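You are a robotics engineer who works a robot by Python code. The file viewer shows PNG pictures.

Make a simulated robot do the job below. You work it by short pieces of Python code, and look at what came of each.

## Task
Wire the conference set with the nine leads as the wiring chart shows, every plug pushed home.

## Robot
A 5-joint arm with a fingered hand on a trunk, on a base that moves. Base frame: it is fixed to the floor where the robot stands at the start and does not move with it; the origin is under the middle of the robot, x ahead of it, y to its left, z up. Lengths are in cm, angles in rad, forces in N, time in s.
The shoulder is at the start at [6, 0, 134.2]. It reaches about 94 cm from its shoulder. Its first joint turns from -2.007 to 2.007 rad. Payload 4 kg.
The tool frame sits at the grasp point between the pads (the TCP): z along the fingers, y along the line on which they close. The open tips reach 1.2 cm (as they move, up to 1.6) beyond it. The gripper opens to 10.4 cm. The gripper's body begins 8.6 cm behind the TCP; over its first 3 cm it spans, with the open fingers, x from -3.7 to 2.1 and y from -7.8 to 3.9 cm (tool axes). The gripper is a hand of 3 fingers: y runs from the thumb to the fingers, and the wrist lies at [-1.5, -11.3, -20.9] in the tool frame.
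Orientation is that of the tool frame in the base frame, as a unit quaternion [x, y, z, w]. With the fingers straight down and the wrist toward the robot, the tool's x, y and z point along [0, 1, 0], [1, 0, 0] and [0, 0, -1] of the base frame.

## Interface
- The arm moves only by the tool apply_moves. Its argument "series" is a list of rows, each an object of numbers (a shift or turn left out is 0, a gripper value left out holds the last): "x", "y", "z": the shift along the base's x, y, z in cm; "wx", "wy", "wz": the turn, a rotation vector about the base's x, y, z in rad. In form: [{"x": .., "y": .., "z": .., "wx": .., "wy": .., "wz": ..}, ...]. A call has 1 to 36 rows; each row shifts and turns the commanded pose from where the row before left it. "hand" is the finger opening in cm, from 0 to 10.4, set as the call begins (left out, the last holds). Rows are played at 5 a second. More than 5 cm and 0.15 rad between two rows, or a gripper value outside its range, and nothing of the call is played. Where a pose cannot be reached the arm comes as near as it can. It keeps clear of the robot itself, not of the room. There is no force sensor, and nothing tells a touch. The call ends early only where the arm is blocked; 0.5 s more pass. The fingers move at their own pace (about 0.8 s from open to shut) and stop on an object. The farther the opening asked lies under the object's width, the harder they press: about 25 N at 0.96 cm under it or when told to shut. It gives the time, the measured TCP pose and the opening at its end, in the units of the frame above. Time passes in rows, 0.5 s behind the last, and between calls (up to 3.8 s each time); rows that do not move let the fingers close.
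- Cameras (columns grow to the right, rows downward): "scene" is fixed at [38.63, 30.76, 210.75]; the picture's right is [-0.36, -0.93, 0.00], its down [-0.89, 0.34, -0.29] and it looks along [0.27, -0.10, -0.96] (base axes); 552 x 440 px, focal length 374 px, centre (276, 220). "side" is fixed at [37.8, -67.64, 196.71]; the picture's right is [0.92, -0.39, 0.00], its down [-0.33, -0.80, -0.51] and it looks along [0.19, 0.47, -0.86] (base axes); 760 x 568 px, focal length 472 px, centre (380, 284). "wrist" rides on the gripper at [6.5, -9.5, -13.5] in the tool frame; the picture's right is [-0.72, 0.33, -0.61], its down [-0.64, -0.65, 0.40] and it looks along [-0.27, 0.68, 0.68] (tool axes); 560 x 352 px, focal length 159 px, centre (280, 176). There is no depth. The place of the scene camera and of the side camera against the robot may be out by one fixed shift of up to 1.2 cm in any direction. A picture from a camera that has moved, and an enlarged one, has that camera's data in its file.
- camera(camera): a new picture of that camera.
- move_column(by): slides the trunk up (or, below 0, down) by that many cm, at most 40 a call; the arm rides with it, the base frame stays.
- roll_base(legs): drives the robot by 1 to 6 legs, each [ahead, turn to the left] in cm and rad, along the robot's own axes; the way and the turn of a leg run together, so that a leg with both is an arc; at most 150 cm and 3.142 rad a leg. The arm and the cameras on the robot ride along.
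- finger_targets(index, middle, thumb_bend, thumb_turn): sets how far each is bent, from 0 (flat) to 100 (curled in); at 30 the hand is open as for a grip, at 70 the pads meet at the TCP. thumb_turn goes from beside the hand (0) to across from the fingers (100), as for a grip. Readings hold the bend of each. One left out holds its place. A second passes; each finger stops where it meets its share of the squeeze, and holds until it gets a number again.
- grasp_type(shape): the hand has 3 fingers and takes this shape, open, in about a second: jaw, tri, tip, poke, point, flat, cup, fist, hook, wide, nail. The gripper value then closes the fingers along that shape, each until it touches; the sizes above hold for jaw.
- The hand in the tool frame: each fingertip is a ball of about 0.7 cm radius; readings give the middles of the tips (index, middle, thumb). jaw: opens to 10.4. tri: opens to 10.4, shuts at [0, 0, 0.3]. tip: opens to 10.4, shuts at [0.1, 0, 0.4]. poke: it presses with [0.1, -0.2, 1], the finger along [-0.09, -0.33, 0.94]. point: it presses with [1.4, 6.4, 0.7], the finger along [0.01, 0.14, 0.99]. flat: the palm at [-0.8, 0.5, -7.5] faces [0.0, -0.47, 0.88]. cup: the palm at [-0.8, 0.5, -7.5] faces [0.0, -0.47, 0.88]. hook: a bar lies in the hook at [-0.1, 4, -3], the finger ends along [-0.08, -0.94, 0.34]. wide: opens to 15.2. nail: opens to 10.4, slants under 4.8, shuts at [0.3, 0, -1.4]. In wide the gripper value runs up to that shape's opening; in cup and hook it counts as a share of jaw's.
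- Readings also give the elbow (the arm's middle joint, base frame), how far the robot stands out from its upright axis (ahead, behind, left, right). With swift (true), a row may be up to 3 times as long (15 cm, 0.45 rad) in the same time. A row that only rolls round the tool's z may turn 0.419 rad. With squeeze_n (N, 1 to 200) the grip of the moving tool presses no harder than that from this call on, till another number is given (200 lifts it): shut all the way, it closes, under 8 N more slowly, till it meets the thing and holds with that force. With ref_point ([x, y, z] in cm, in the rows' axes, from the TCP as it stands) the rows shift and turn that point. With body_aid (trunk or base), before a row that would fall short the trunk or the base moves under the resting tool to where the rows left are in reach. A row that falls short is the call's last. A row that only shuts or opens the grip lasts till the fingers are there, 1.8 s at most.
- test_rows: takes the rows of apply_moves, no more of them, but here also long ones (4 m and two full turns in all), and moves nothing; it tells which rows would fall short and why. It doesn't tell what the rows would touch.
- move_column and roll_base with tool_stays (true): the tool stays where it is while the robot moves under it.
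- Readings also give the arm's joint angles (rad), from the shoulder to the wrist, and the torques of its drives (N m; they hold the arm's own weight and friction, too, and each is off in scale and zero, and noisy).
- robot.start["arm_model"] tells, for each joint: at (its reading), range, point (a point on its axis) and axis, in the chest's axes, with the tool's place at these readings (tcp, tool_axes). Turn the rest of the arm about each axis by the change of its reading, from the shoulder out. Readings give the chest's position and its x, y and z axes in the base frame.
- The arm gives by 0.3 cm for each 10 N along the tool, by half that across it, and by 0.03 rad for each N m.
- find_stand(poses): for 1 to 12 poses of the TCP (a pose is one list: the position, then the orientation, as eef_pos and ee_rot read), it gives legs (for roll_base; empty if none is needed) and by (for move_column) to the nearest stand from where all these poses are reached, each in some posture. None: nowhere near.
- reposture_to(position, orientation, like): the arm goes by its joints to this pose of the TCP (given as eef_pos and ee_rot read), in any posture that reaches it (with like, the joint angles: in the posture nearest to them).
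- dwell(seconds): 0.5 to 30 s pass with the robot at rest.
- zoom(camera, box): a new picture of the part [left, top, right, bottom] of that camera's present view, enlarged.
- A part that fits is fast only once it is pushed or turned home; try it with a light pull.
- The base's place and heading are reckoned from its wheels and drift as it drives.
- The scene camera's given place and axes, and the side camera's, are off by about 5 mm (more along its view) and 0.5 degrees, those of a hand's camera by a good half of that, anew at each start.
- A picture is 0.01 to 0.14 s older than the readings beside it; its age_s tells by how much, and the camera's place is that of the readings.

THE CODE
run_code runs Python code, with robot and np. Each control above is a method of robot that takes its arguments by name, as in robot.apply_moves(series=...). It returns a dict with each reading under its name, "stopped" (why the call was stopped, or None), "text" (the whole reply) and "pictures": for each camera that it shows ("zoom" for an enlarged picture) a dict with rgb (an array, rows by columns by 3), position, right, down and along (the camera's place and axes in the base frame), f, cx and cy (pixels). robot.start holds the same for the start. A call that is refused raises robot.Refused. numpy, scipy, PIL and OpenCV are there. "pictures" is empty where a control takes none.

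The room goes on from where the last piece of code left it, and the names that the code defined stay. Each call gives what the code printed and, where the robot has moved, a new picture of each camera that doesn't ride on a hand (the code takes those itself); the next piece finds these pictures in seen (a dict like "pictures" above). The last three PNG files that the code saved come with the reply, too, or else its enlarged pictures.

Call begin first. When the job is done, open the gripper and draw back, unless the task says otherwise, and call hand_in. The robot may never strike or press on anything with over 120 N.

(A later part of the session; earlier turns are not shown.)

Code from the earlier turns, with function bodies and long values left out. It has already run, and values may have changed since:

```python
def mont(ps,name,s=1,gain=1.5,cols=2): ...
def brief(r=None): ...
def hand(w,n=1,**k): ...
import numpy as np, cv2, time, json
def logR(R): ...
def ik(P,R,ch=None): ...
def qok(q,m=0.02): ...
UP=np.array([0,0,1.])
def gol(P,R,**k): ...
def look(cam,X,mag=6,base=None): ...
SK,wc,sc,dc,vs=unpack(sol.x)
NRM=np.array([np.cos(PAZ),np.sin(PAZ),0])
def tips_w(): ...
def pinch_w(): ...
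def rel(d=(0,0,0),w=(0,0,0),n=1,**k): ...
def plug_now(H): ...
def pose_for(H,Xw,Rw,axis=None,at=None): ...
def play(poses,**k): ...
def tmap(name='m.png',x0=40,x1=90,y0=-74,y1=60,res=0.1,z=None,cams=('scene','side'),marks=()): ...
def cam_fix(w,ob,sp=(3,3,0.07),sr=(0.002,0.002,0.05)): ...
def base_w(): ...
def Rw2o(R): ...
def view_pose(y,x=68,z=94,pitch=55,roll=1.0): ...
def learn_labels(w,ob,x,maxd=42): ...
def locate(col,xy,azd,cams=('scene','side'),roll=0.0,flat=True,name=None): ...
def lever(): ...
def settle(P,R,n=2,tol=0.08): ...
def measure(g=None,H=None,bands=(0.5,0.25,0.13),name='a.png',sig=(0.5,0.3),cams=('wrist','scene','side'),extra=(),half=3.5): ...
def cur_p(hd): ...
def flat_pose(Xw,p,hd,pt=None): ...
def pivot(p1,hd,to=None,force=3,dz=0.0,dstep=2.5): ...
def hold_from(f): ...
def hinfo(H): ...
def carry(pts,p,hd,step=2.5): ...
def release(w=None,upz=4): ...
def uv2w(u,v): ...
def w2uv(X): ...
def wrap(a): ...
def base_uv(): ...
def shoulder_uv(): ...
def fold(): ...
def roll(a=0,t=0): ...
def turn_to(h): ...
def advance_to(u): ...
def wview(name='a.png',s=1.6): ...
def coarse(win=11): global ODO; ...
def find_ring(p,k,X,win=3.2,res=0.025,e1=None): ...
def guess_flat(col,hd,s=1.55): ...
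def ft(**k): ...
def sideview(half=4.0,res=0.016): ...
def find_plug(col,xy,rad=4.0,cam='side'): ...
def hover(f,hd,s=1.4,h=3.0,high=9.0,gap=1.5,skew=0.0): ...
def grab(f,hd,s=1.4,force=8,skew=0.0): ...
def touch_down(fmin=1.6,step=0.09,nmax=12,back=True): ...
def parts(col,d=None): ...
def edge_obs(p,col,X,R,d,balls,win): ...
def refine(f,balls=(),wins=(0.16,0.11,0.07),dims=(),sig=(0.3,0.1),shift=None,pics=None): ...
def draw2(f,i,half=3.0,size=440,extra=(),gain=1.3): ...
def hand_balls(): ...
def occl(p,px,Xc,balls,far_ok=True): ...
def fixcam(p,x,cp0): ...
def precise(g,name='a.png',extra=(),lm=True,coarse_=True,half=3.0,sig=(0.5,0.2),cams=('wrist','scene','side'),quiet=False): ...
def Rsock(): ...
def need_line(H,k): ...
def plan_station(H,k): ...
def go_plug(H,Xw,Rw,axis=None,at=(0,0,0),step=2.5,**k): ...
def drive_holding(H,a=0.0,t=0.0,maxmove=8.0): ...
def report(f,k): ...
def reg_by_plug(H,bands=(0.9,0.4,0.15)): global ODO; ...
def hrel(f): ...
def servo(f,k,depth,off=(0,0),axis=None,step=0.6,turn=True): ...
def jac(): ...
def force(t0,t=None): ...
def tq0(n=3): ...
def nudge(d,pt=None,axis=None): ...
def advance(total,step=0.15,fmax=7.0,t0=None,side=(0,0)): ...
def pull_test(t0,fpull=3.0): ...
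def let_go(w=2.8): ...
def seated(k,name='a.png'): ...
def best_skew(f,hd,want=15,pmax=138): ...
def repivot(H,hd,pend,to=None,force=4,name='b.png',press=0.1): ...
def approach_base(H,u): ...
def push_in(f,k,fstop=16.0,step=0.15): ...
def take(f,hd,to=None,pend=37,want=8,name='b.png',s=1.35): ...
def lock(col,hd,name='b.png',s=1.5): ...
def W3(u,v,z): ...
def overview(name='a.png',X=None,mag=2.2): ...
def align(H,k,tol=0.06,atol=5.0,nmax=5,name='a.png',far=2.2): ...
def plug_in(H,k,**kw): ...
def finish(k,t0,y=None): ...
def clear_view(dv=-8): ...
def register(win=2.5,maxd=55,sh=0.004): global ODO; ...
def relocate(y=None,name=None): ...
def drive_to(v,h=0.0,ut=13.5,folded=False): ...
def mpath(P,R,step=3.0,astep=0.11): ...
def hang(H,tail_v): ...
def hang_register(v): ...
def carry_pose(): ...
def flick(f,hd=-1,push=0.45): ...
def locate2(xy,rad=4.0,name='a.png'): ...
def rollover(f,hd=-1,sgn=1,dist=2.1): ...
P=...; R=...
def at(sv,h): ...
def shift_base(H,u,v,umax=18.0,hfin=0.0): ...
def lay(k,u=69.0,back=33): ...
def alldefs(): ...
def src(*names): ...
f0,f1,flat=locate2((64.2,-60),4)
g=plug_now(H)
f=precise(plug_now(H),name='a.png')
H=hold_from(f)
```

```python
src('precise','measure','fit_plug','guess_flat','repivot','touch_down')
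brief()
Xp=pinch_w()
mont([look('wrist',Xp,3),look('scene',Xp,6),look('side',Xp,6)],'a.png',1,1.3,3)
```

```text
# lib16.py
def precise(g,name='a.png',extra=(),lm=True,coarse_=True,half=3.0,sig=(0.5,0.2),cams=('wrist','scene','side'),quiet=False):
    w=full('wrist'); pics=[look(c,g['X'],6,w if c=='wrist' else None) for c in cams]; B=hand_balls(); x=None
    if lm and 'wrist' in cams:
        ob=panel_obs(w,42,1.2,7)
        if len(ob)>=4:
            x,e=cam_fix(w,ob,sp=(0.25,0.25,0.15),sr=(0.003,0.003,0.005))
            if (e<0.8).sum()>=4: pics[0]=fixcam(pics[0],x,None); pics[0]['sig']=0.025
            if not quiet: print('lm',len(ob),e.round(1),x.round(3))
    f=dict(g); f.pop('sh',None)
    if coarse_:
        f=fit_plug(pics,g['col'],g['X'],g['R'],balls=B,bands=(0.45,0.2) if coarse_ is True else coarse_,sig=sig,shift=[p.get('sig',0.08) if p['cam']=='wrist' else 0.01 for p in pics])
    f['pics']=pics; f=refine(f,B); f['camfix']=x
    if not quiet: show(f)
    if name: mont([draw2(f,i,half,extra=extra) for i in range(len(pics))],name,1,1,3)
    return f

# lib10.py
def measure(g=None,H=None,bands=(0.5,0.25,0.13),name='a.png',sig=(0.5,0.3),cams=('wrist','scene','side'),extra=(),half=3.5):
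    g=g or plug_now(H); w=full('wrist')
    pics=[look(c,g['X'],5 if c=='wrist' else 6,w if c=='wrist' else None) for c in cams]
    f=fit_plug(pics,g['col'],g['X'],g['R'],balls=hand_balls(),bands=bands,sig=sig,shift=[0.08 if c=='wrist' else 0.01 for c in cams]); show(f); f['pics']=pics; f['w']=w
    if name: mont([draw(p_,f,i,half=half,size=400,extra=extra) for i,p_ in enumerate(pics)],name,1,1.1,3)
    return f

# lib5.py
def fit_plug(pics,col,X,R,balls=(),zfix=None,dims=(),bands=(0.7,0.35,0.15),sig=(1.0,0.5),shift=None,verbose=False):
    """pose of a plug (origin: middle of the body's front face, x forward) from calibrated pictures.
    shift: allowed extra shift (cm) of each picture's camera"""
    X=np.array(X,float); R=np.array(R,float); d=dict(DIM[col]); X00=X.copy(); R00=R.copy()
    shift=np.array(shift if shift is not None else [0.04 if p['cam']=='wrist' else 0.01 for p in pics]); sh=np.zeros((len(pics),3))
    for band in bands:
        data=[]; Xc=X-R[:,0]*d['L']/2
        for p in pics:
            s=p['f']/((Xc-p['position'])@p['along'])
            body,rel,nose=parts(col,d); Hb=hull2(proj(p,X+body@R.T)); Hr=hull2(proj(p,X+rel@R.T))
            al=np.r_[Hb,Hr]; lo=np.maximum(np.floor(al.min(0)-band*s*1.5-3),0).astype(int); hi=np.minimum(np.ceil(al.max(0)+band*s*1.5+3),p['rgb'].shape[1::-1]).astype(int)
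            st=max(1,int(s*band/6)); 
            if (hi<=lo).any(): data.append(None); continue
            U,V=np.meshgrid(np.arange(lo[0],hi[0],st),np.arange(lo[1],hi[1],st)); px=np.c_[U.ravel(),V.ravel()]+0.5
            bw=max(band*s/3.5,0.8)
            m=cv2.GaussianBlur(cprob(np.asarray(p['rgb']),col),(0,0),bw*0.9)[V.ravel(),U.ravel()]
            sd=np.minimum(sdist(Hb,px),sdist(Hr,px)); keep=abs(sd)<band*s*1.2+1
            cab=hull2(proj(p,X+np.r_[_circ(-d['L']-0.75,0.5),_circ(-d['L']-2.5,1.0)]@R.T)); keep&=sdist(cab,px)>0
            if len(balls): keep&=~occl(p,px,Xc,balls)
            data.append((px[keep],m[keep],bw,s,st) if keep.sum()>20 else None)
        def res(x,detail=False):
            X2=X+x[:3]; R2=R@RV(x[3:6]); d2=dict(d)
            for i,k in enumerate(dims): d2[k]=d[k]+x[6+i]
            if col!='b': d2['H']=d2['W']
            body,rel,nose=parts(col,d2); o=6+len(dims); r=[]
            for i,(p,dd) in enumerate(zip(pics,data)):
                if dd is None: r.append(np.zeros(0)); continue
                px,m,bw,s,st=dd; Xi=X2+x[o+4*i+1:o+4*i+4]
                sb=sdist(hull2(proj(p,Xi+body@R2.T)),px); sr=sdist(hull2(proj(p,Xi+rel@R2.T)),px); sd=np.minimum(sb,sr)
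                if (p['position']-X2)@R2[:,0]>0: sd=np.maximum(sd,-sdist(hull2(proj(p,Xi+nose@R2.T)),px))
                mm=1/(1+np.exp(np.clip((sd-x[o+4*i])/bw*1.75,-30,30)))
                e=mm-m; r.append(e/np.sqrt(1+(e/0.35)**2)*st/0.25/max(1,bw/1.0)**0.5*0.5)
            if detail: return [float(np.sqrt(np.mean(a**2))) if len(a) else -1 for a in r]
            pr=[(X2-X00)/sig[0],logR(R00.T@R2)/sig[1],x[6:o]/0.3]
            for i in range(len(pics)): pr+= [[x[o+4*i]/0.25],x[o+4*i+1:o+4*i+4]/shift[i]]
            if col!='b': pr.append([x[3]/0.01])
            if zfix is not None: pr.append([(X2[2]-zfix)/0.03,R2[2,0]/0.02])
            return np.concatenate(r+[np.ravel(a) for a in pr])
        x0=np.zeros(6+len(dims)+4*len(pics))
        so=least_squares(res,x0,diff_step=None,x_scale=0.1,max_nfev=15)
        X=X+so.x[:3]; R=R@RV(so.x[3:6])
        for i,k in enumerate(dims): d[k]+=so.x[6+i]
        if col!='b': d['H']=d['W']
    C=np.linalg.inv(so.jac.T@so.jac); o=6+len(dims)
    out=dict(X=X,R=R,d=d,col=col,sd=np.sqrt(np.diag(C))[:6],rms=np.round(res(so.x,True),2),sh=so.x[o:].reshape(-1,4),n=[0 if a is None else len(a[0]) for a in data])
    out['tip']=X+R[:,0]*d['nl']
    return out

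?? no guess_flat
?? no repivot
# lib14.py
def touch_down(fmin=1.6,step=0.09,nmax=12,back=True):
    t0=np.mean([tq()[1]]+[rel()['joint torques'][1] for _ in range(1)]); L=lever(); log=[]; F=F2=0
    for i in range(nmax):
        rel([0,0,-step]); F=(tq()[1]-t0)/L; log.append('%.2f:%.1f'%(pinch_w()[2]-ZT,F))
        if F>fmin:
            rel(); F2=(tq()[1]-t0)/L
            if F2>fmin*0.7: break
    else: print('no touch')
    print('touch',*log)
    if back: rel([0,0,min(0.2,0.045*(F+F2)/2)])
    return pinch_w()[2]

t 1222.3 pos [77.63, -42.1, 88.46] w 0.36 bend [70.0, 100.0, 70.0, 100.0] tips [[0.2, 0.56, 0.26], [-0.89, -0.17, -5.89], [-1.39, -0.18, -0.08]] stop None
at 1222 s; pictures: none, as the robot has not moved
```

View /workdir/runs/start0/a.png

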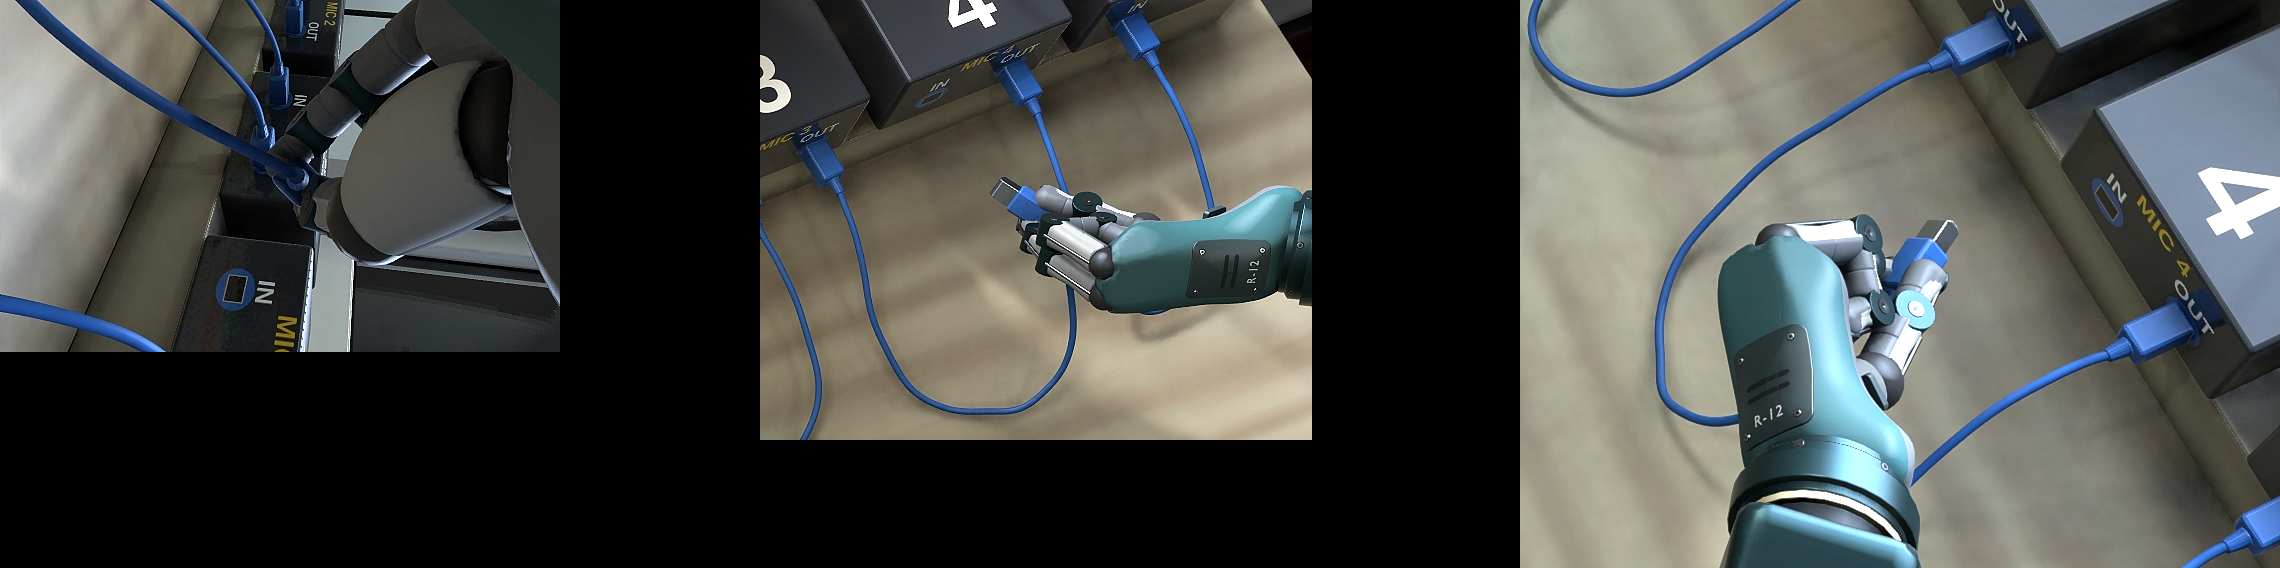

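```python
carry([W3(66,-50,86),W3(62,-58,83)],np.radians(45),-1,step=1.5)
carry([W3(62,-59,80.0)],np.radians(50),-1,step=0.8)
brief(); print(pinch_w(), tips_w())
Xp=pinch_w()
mont([look('wrist',Xp,3),look('scene',Xp,6),look('side',Xp,6)],'a.png',1,1.3,3)
```

```text
Traceback (most recent call last):
  File "code96", line 1, in <module>
    carry([W3(66,-50,86),W3(62,-58,83)],np.radians(45),-1,step=1.5)
    ~~~~~^^^^^^^^^^^^^^^^^^^^^^^^^^^^^^^^^^^^^^^^^^^^^^^^^^^^^^^^^^
  File "code36", line 7, in carry
    play(path); return err_to(*path[-1])
    ~~~~^^^^^^
Refused: row 1 steps farther than a row can; nothing moved
at 1222 s; pictures: scene, side
```

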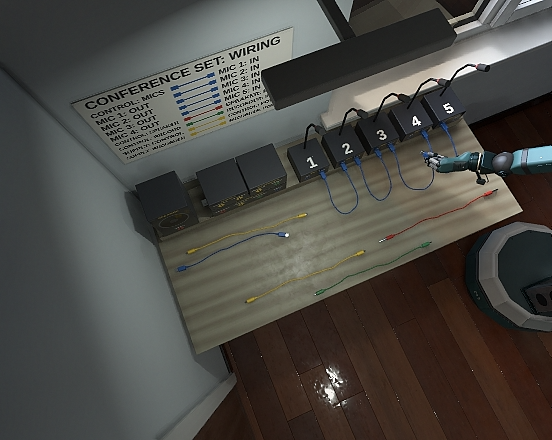

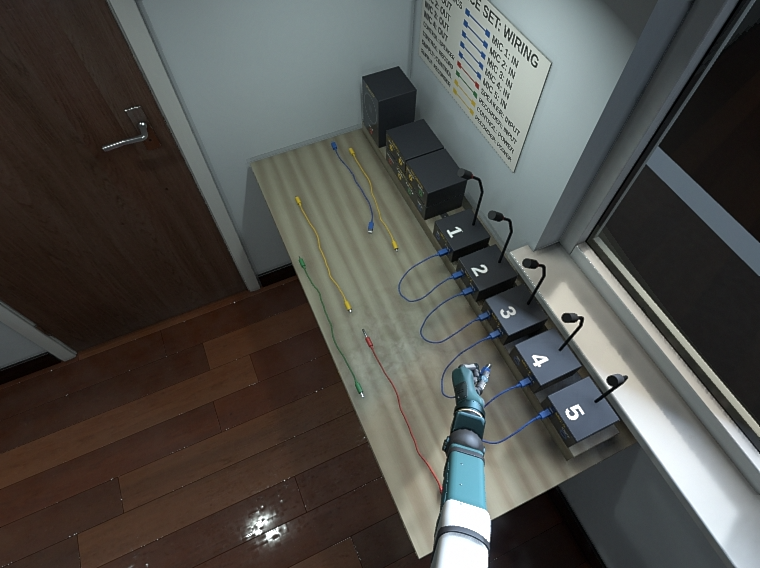

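```python
gol(*flat_pose(pinch_w()+[-2,-1,0],np.radians(38),-1)[:2])
carry([W3(66,-50,86),W3(62,-58,83)],np.radians(45),-1,step=1.5)
carry([W3(62,-59,80.0)],np.radians(50),-1,step=0.8)
brief(); print(pinch_w(), tips_w())
Xp=pinch_w()
mont([look('wrist',Xp,3),look('scene',Xp,6),look('side',Xp,6)],'a.png',1,0.9,3)
```

```text
t 1227.9 pos [65.79, -57.44, 80.34] w 0.31 bend [69.0, 100.0, 70.0, 100.0] tips [[0.19, 0.8, 0.34], [-0.85, -0.21, -5.81], [-0.7, -0.71, 0.19]] stop None
[ 64.081 -56.97   80.001] [[ 63.923 -56.172  79.96 ]
 [ 60.794 -57.25   85.343]
 [ 64.532 -57.676  80.64 ]]
at 1228 s; pictures: scene, side
```

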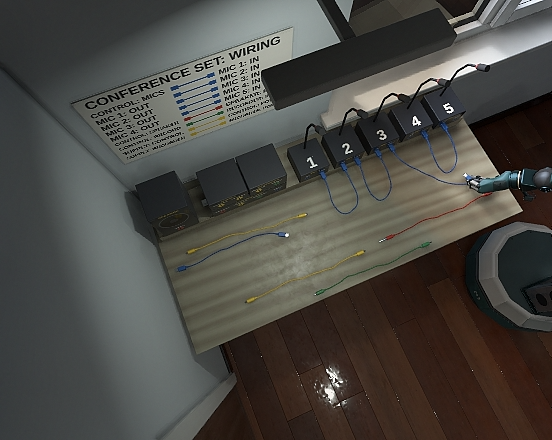

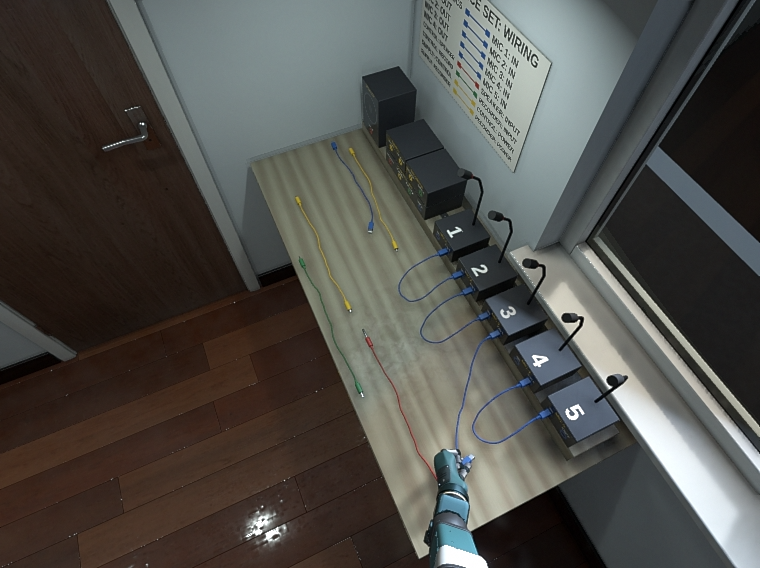

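```python
carry([W3(62.3,-57,79.5)],np.radians(55),-1,step=0.6)
Xp=pinch_w(); ims=[look('scene',Xp,6),look('side',Xp,6)]
hand(2.0,squeeze_n=3); rel(n=2); ims+=[look('side',Xp,6)]
hand(4.0,squeeze_n=3); rel(n=2); 
rel([0,0,5],n=6); rel([0,0,5],n=2); clear_view(-8)
ims+=[look('side',Xp,6)]
mont(ims,'b.png',0.6,1.2,4)
f0,f1,flat=locate2((64,-58),6)
```

```text
found [ 64.45 -54.9    6.     0.8 ]
b X [ 65.631 -54.887  78.68 ] az/pitch/roll deg [2.3 0.1 2.8] sd [0.01  0.01  0.02  0.012 0.009 0.004] rms [0.21 0.14] n [1153, 2421]
b X [ 65.598 -54.892  78.736] az/pitch/roll deg [ 1.8  1.3 82.8] sd [0.01  0.01  0.02  0.012 0.004 0.009] rms [0.21 0.15] n [1121, 2367]
flat
at 1241 s; pictures: scene, side, b.png, a.png
```

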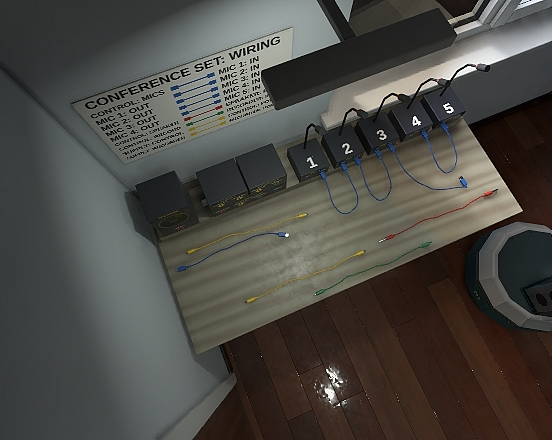

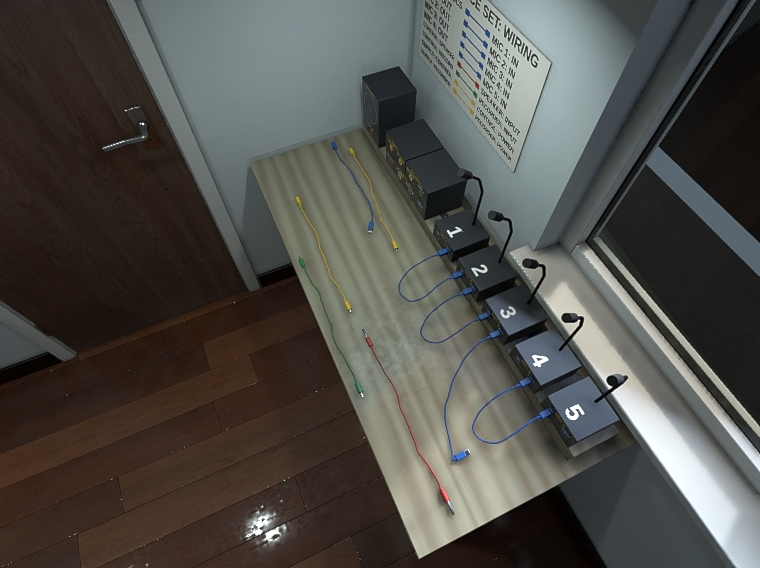

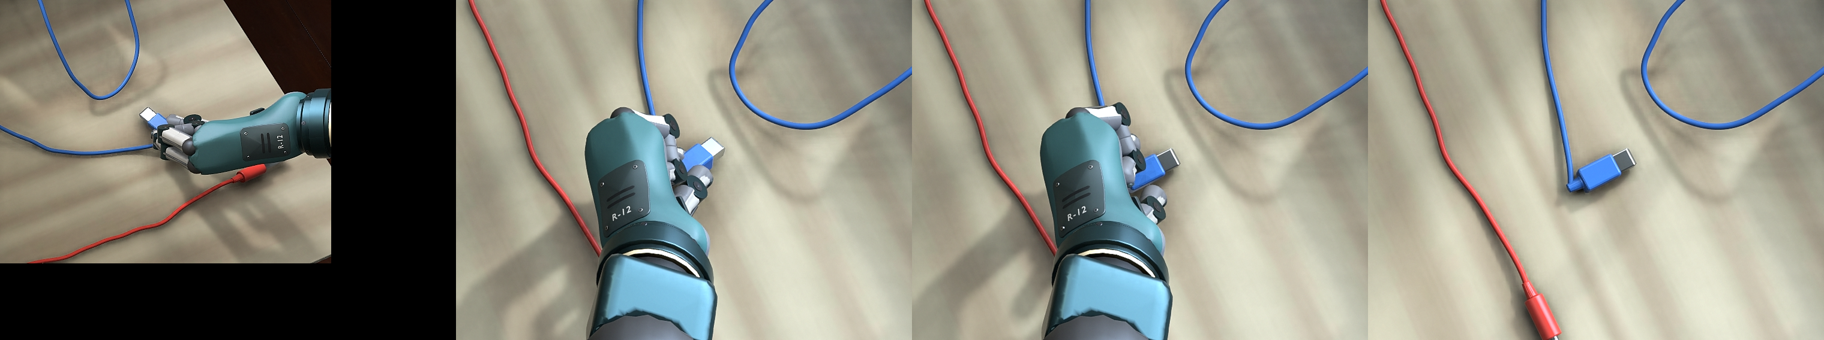

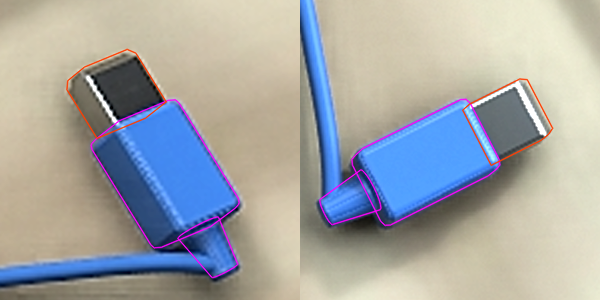

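```python
H=take(f0,-1,to=(66,-50),s=1.4,want=0)
plan_station(H,'m4i'); brief(); overview()
```

```text
skew 0.0
p 49.6 q [-0.905  0.885  0.     1.89   0.    -0.55  -0.956]
wrist sees it shifted by [-0.049 -0.021  0.006] n [6995] rms [0.08]
touch 1.26:-1.0 1.26:0.6 1.09:0.6 1.03:-0.1 1.04:-0.7 0.82:-0.2 0.83:-0.6 0.71:0.2 0.69:2.3
t 1259.0 pos [65.95, -55.33, 79.25] w 0.68 bend [66.0, 97.0, 65.0, 100.0] tips [[0.07, 1.04, 0.47], [-0.89, -0.45, -5.36], [0.06, -1.39, 0.29]] stop None
pivot [49.247  2.567] [37.113 10.068] [ 66.033 -50.204  78.829]
t 1261.6 pos [67.81, -50.76, 79.11] w 0.74 bend [66.0, 98.0, 64.0, 100.0] tips [[0.1, 0.86, 0.52], [-0.84, -0.3, -5.39], [-0.01, -1.78, 0.29]] stop None
touch 0.78:0.6 0.79:0.9 0.71:1.6 0.68:2.6 0.66:5.4
b X [ 67.419 -50.255  81.064] az/pitch/roll deg [ 6.3  1.1 -1.6] sd [0.011 0.012 0.028 0.013 0.01  0.005] rms [0.16 0.34 0.3 ] n [1757, 512, 1313]
b X [ 67.36  -50.294  80.966] az/pitch/roll deg [ 6.6 -1.6 -2.1] sd [0.009 0.009 0.022 0.015 0.012 0.005] rms [0.6  0.35 0.39] n [7, 17, 18]
in hand: X [-0.378 -0.334  1.367] p 35.5 skew -3.4 roll 1.8
wrist [ 67.463 -56.207  98.885] psi 46.9 now 44.8 shoulder (np.float64(20.7), np.float64(-102.7)) u for this v 24.0 dist 65.0
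  u 24 v -102.6 dist 65.0  u 27 v -99.4 dist 60.7  u 30 v -96.2 dist 56.4
t 1267.9 pos [68.04, -50.85, 81.45] w 0.65 bend [65.0, 100.0, 65.0, 100.0] tips [[0.17, 1.11, 0.49], [-0.82, -0.23, -5.83], [0.07, -1.34, 0.3]] stop None
at 1268 s; pictures: scene, side, b.png, a.png
```

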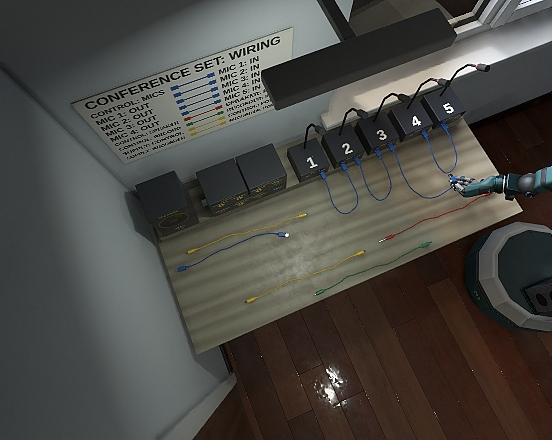

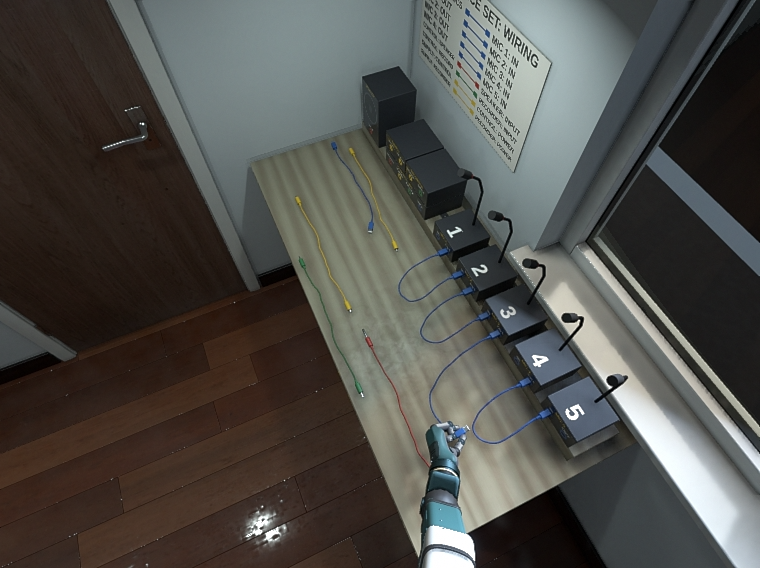

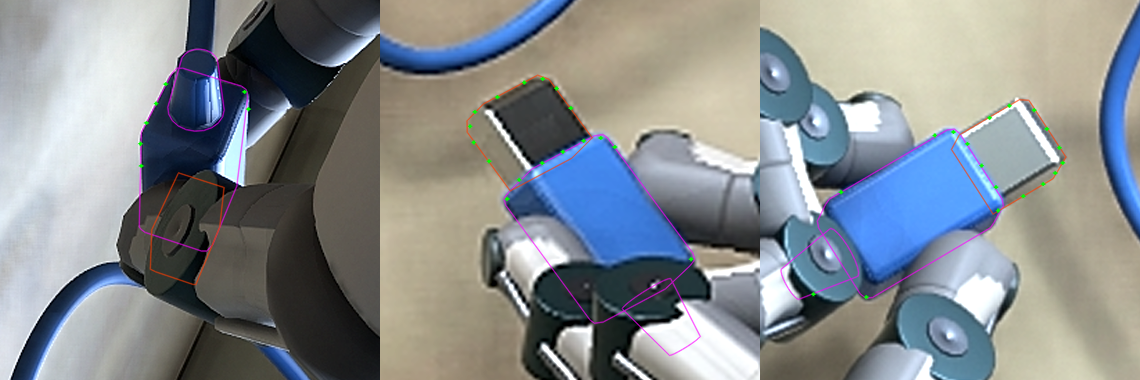

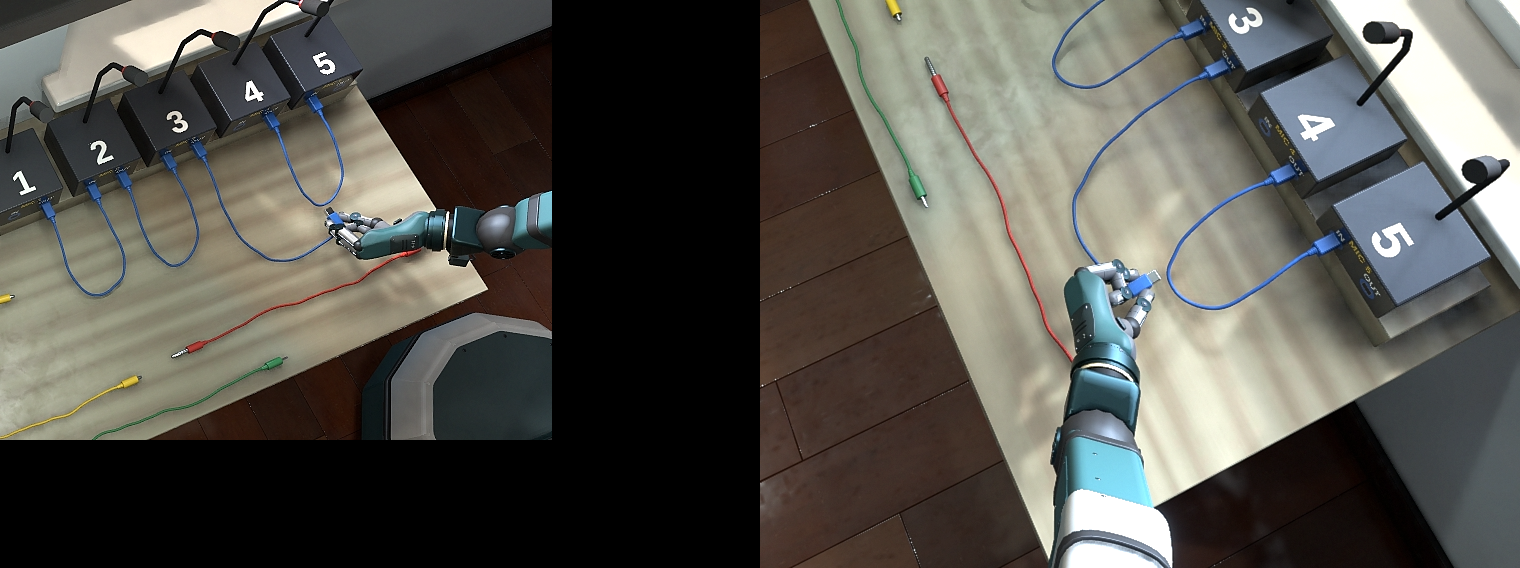

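```python
g=plug_now(H)
go_plug(H,g['X']+[0,1,5],g['R']); 
go_plug(H,SK['m4i']-NRM*11+UP*2.5,Rsock())
approach_base(H,18.2)
register(win=2); brief()
f=precise(plug_now(H),name='c.png'); hinfo(hold_from(f)); 
if np.linalg.norm(logR(hold_from(f)['R']@H['R'].T))<0.2:
    H=hold_from(f); plan_station(H,'m4i'); print(plug_in(H,'m4i'))
```

```text
base (array([  18.152, -102.587]), np.float64(-0.03864633158582631)) shoulder [  24.148 -102.818]
register 5/5 shift [ 0.04 -0.1  -0.03] rot [-0.001  0.    -0.   ]
t 1272.7 pos [76.35, -41.48, 88.21] w 0.66 bend [66.0, 100.0, 65.0, 100.0] tips [[0.11, 1.01, 0.55], [-0.82, -0.23, -5.83], [0.02, -1.37, 0.33]] stop None
b X [ 75.561 -40.889  87.849] az/pitch/roll deg [ 5.4 -0.9  4.2] sd [0.011 0.009 0.02  0.018 0.01  0.005] rms [0.26 0.51 0.48] n [7, 17, 17]
in hand: X [-0.407 -0.329  1.407] p 35.9 skew -4.9 roll -0.7
wrist [ 67.823 -56.017  99.555] psi 47.6 now 47.1 shoulder (np.float64(24.2), np.float64(-102.9)) u for this v 25.0 dist 64.8
  u 24 v -104.0 dist 66.2  u 27 v -100.7 dist 61.8  u 30 v -97.4 dist 57.5
m4i: tip depth -2.21 left 0.282 up 0.174 | yaw 4.5 pitch 0.4 roll -1.0 | body gap 3.51
m4i: tip depth -0.69 left 0.059 up 0.009 | yaw 2.4 pitch -1.6 roll -1.9 | body gap 1.99
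m4i: tip depth -0.36 left -0.012 up 0.060 | yaw 1.0 pitch 1.4 roll 4.1 | body gap 1.66
m4i: tip depth -0.29 left -0.116 up -0.134 | yaw 1.5 pitch -2.0 roll 0.4 | body gap 1.59
m4i: tip depth -0.36 left 0.010 up 0.041 | yaw 1.6 pitch -0.7 roll 1.2 | body gap 1.66
rms [0.3  0.38 0.4 ] n [6, 15, 16]
in hand: X [-0.532 -0.227  1.504] p 37.2 skew -2.3 roll -0.9
m4i: tip depth -0.36 left 0.010 up 0.041 | yaw 1.6 pitch -0.7 roll 1.2 | body gap 1.66
gap 1.66: 0.15>-0.05 F(-0 1 0) | 0.30>0.34 F(1 0 -0) | 0.45>0.63 F(-1 -1 0) | 0.60>0.62 F(1 1 -1) | 0.75>0.66 F(1 -1 0) | 0.90>0.78 F(2 -0 0) | 1.15>1.10 F(3 1 -0) | 1.30>1.18 F(3 -2 1) | 1.45>1.12 F(5 -1 1) | 1.60>1.16 F(6 -1 0) | 1.75>1.37 F(10 0 -1) | 1.90>1.41 F(11 -2 0) | 2.05>1.59 F(9 -1 1) | 2.20>1.70 F(9 -1 1) | 2.35>1.73 F(12 1 1) | 2.50>1.77 F(12 -2 3) | 2.65>1.81 F(17 1 1) HOME
pull | 0.00 F12.4 | -0.05 F7.9 | -0.12 F1.4 | -0.13 F-2.1 | -0.16 F-4.4
re-press 3 5 7 11 4 2
b X [ 86.248 -40.82   85.418] az/pitch/roll deg [0.3 0.6 0.1] sd [0.019 0.011 0.023 0.016 0.008 0.006] rms [0.92 0.89 0.44] n [17, 14, 16]
m4i: tip depth 1.25 left -0.049 up 0.034 | yaw -1.7 pitch 0.6 roll 0.1 | body gap 0.05
True
at 1297 s; pictures: scene, side, c.png, a.png, b.png
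```

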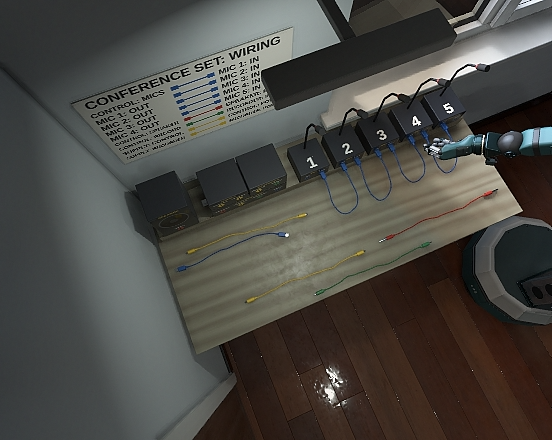

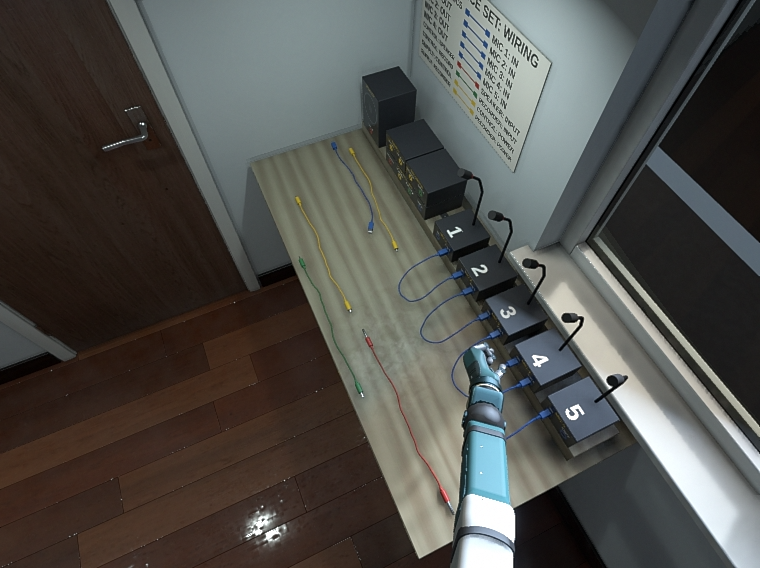

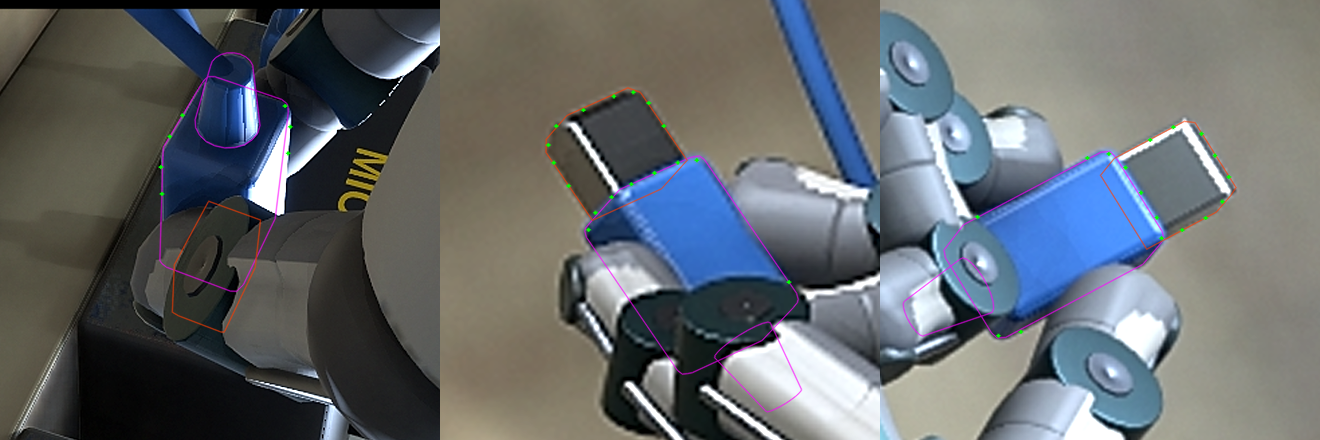

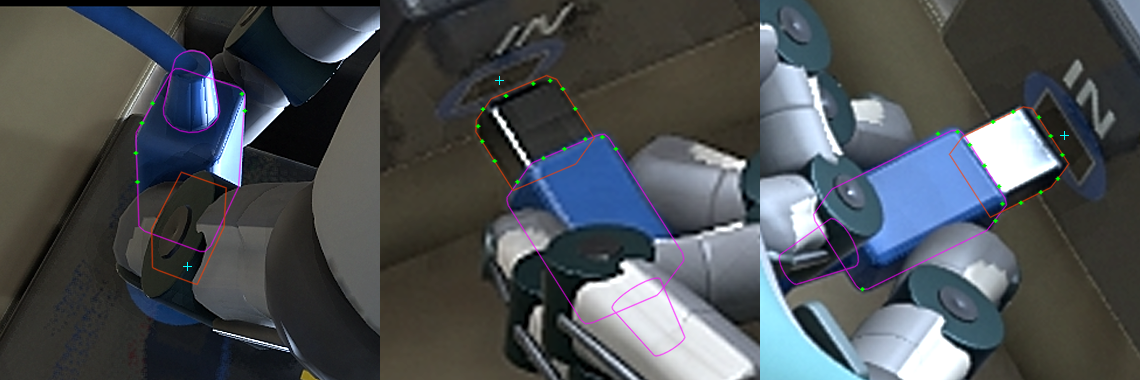

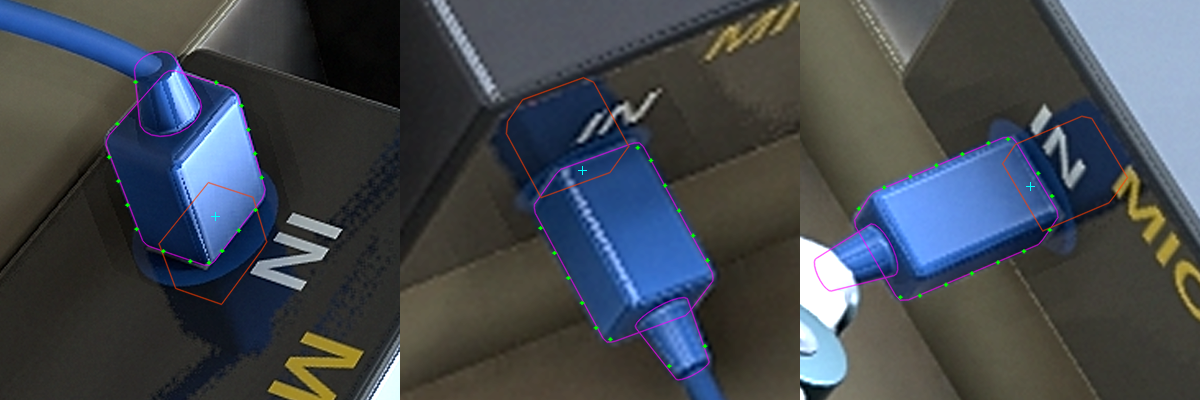

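```python
rel([0,0,6],n=2)
drive_to(-10)
relocate()
clear_view(-8)
tmap('m.png',y0=-74,y1=60,res=0.1,cams=('scene',))
f0,f1,flat=locate2((70,17),5)
print(best_skew(f0,-1,8))
```

```text
base (array([ 10.673, -13.126]), np.float64(-0.06757719357271164))
1 0.98 [3.5 1.4]; 2 0.98 [3.6 1.2]; 3 0.94 [3.6 1.1]; 4 0.99 [3.6 1.1]; 5 0.98 [3.6 1. ]; coarse 0.001
register 12/13 shift [-0.2   0.17  0.07] rot [ 0.    -0.001  0.001]
(array([ 14.054, -12.063]), np.float64(-0.0652537469713601)) [ 20.041 -12.454]
found [  70.15   16.95 -120.      0.89]
b X [69.466 15.656 78.706] az/pitch/roll deg [-118.    -0.5    2. ] sd [0.011 0.012 0.023 0.016 0.012 0.004] rms [0.16 0.11] n [1177, 1276]
b X [69.458 15.683 78.781] az/pitch/roll deg [-118.7    0.    95.7] sd [0.012 0.013 0.024 0.014 0.005 0.012] rms [0.24 0.21] n [1122, 1220]
flat
Traceback (most recent call last):
  File "code101", line 7, in <module>
    print(best_skew(f0,-1,8))
          ~~~~~~~~~^^^^^^^^^
RuntimeError: no grasp from here
at 1325 s; pictures: scene, side, m.png, a.png
```

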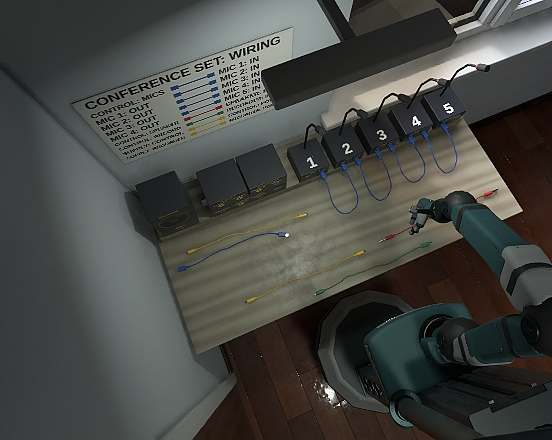

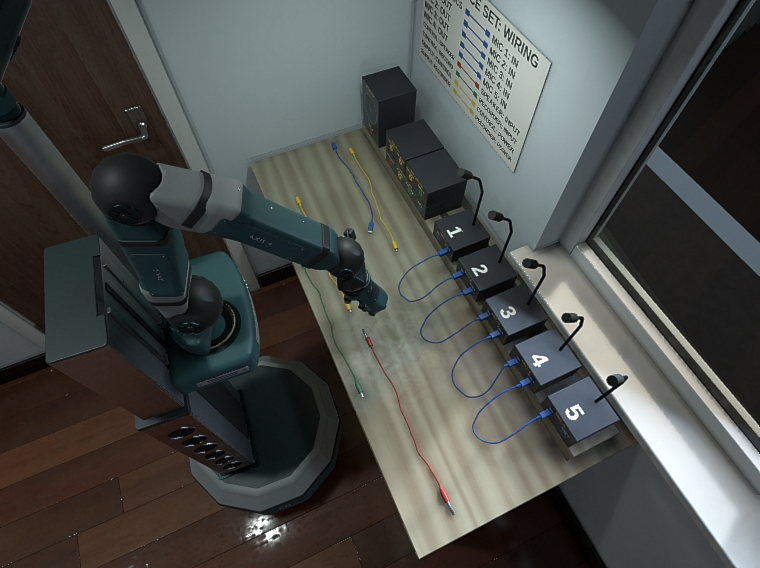

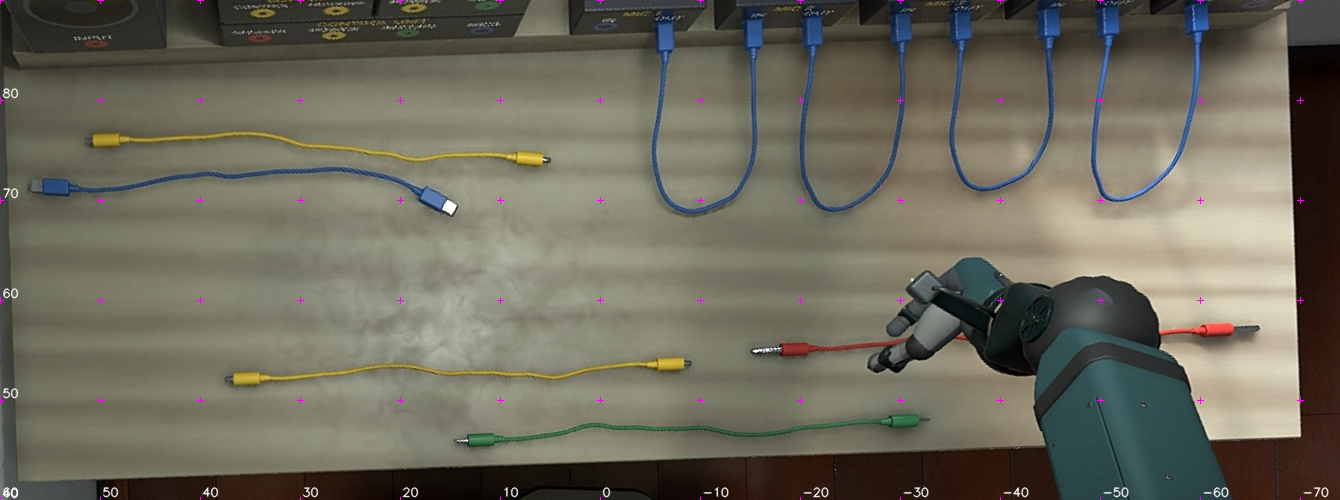

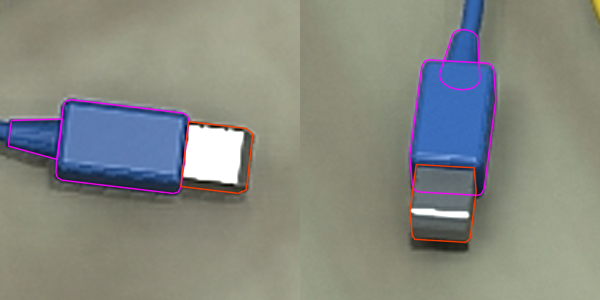

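```python
drive_to(10)
relocate(10)
clear_view(-16)
f0,f1,flat=locate2((70,17),5)
print(best_skew(f0,-1,8))
```

```text
base (array([11.263,  9.512]), np.float64(-0.014229474326415747))
1 0.98 [ 0.9 -0.4]; 2 0.98 [ 0.8 -0.4]; 3 0.94 [ 0.7 -0.4]; coarse -0.007
register 12/12 shift [-0.02  0.03 -0.09] rot [ 0.001 -0.     0.001]
(array([12.245,  9.662]), np.float64(-0.021937082077880365)) [18.244  9.531]
found [  70.15   17.   -120.      0.89]
b X [69.47  15.661 78.708] az/pitch/roll deg [-117.9   -0.6    2.5] sd [0.011 0.012 0.023 0.017 0.012 0.005] rms [0.22 0.15] n [1173, 1277]
b X [69.473 15.678 78.798] az/pitch/roll deg [-118.4    0.1   96.5] sd [0.012 0.013 0.024 0.014 0.005 0.012] rms [0.21 0.21] n [1120, 1223]
flat
8.0
at 1344 s; pictures: scene, side, a.png
```

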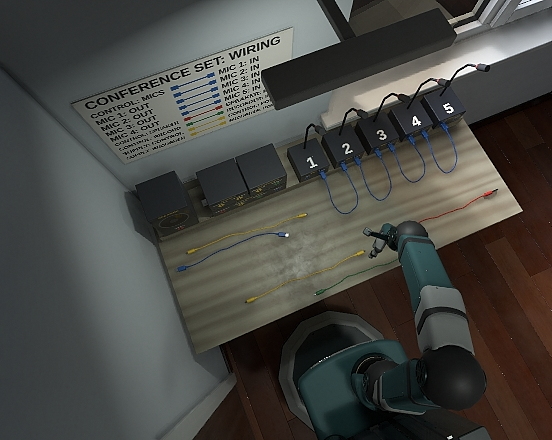

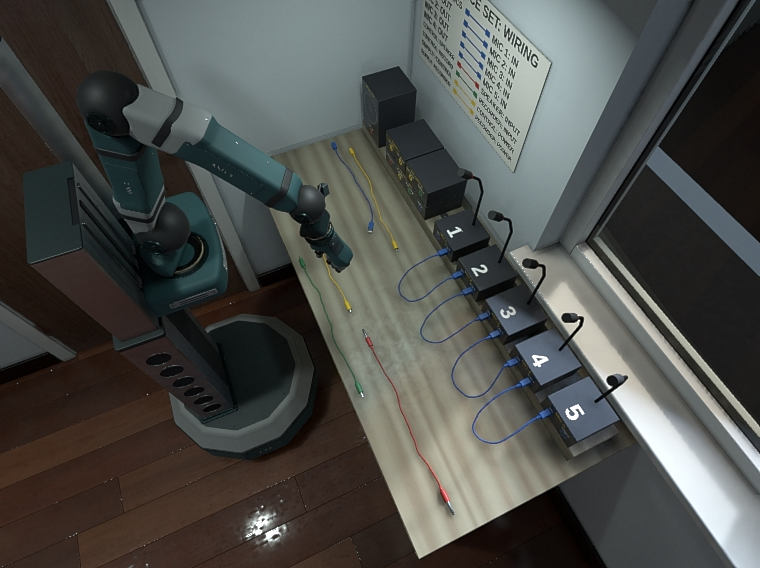

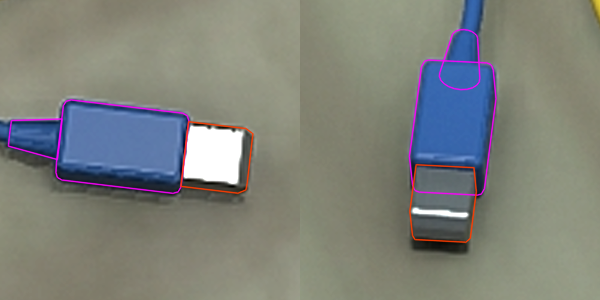

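```python
H=take(f0,-1,to=(67,14),s=1.5)
plan_station(H,'c_mic'); brief(); overview()
```

```text
skew 8.0
p 127.8 q [-0.043  0.821  0.     2.218  0.    -0.785  0.91 ]
wrist sees it shifted by [-0.078  0.018 -0.003] n [1942] rms [0.07]
touch 0.90:2.0
t 1355.1 pos [68.98, 15.28, 79.23] w 1.17 bend [67.0, 99.0, 65.0, 100.0] tips [[0.0, 1.19, 0.36], [-0.92, -0.23, -5.56], [0.02, -1.46, 0.33]] stop None
pivot [ 127.908 -125.957] [ 37.113 -35.652] [66.824 14.1   78.929]
t 1364.2 pos [65.6, 12.79, 79.21] w 0.86 bend [67.0, 98.0, 66.0, 100.0] tips [[0.09, 0.96, 0.4], [-0.94, -0.33, -5.48], [0.07, -1.17, 0.32]] stop None
touch 1.17:0.6 1.06:0.7 0.95:1.1 0.95:1.0 0.80:1.7 0.75:3.8
b X [67.6   12.915 80.713] az/pitch/roll deg [-56.   -7.4  24.4] sd [0.013 0.016 0.03  0.018 0.016 0.005] rms [0.15 0.24 0.11] n [1608, 475, 732]
b X [67.604 12.94  80.64 ] az/pitch/roll deg [-57.3  -6.5  23.8] sd [0.01  0.012 0.026 0.024 0.006 0.006] rms [0.47 0.47 0.66] n [8, 15, 12]
in hand: X [-0.09  -0.646  1.714] p 30.1 skew -21.8 roll -24.3
wrist [ 70.687   0.389 104.175] psi 52.9 now -9.9 shoulder (np.float64(18.3), np.float64(9.5)) u for this v 77.6 dist 14.0
  u 24 v -61.3 dist 77.8  u 27 v -57.3 dist 72.8  u 30 v -53.4 dist 67.9
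t 1371.2 pos [65.72, 12.7, 81.63] w 0.4 bend [69.0, 100.0, 68.0, 97.0] tips [[0.05, 0.77, 0.39], [-0.92, -0.18, -5.87], [0.9, -0.88, 0.21]] stop None
at 1371 s; pictures: scene, side, b.png, a.png
```

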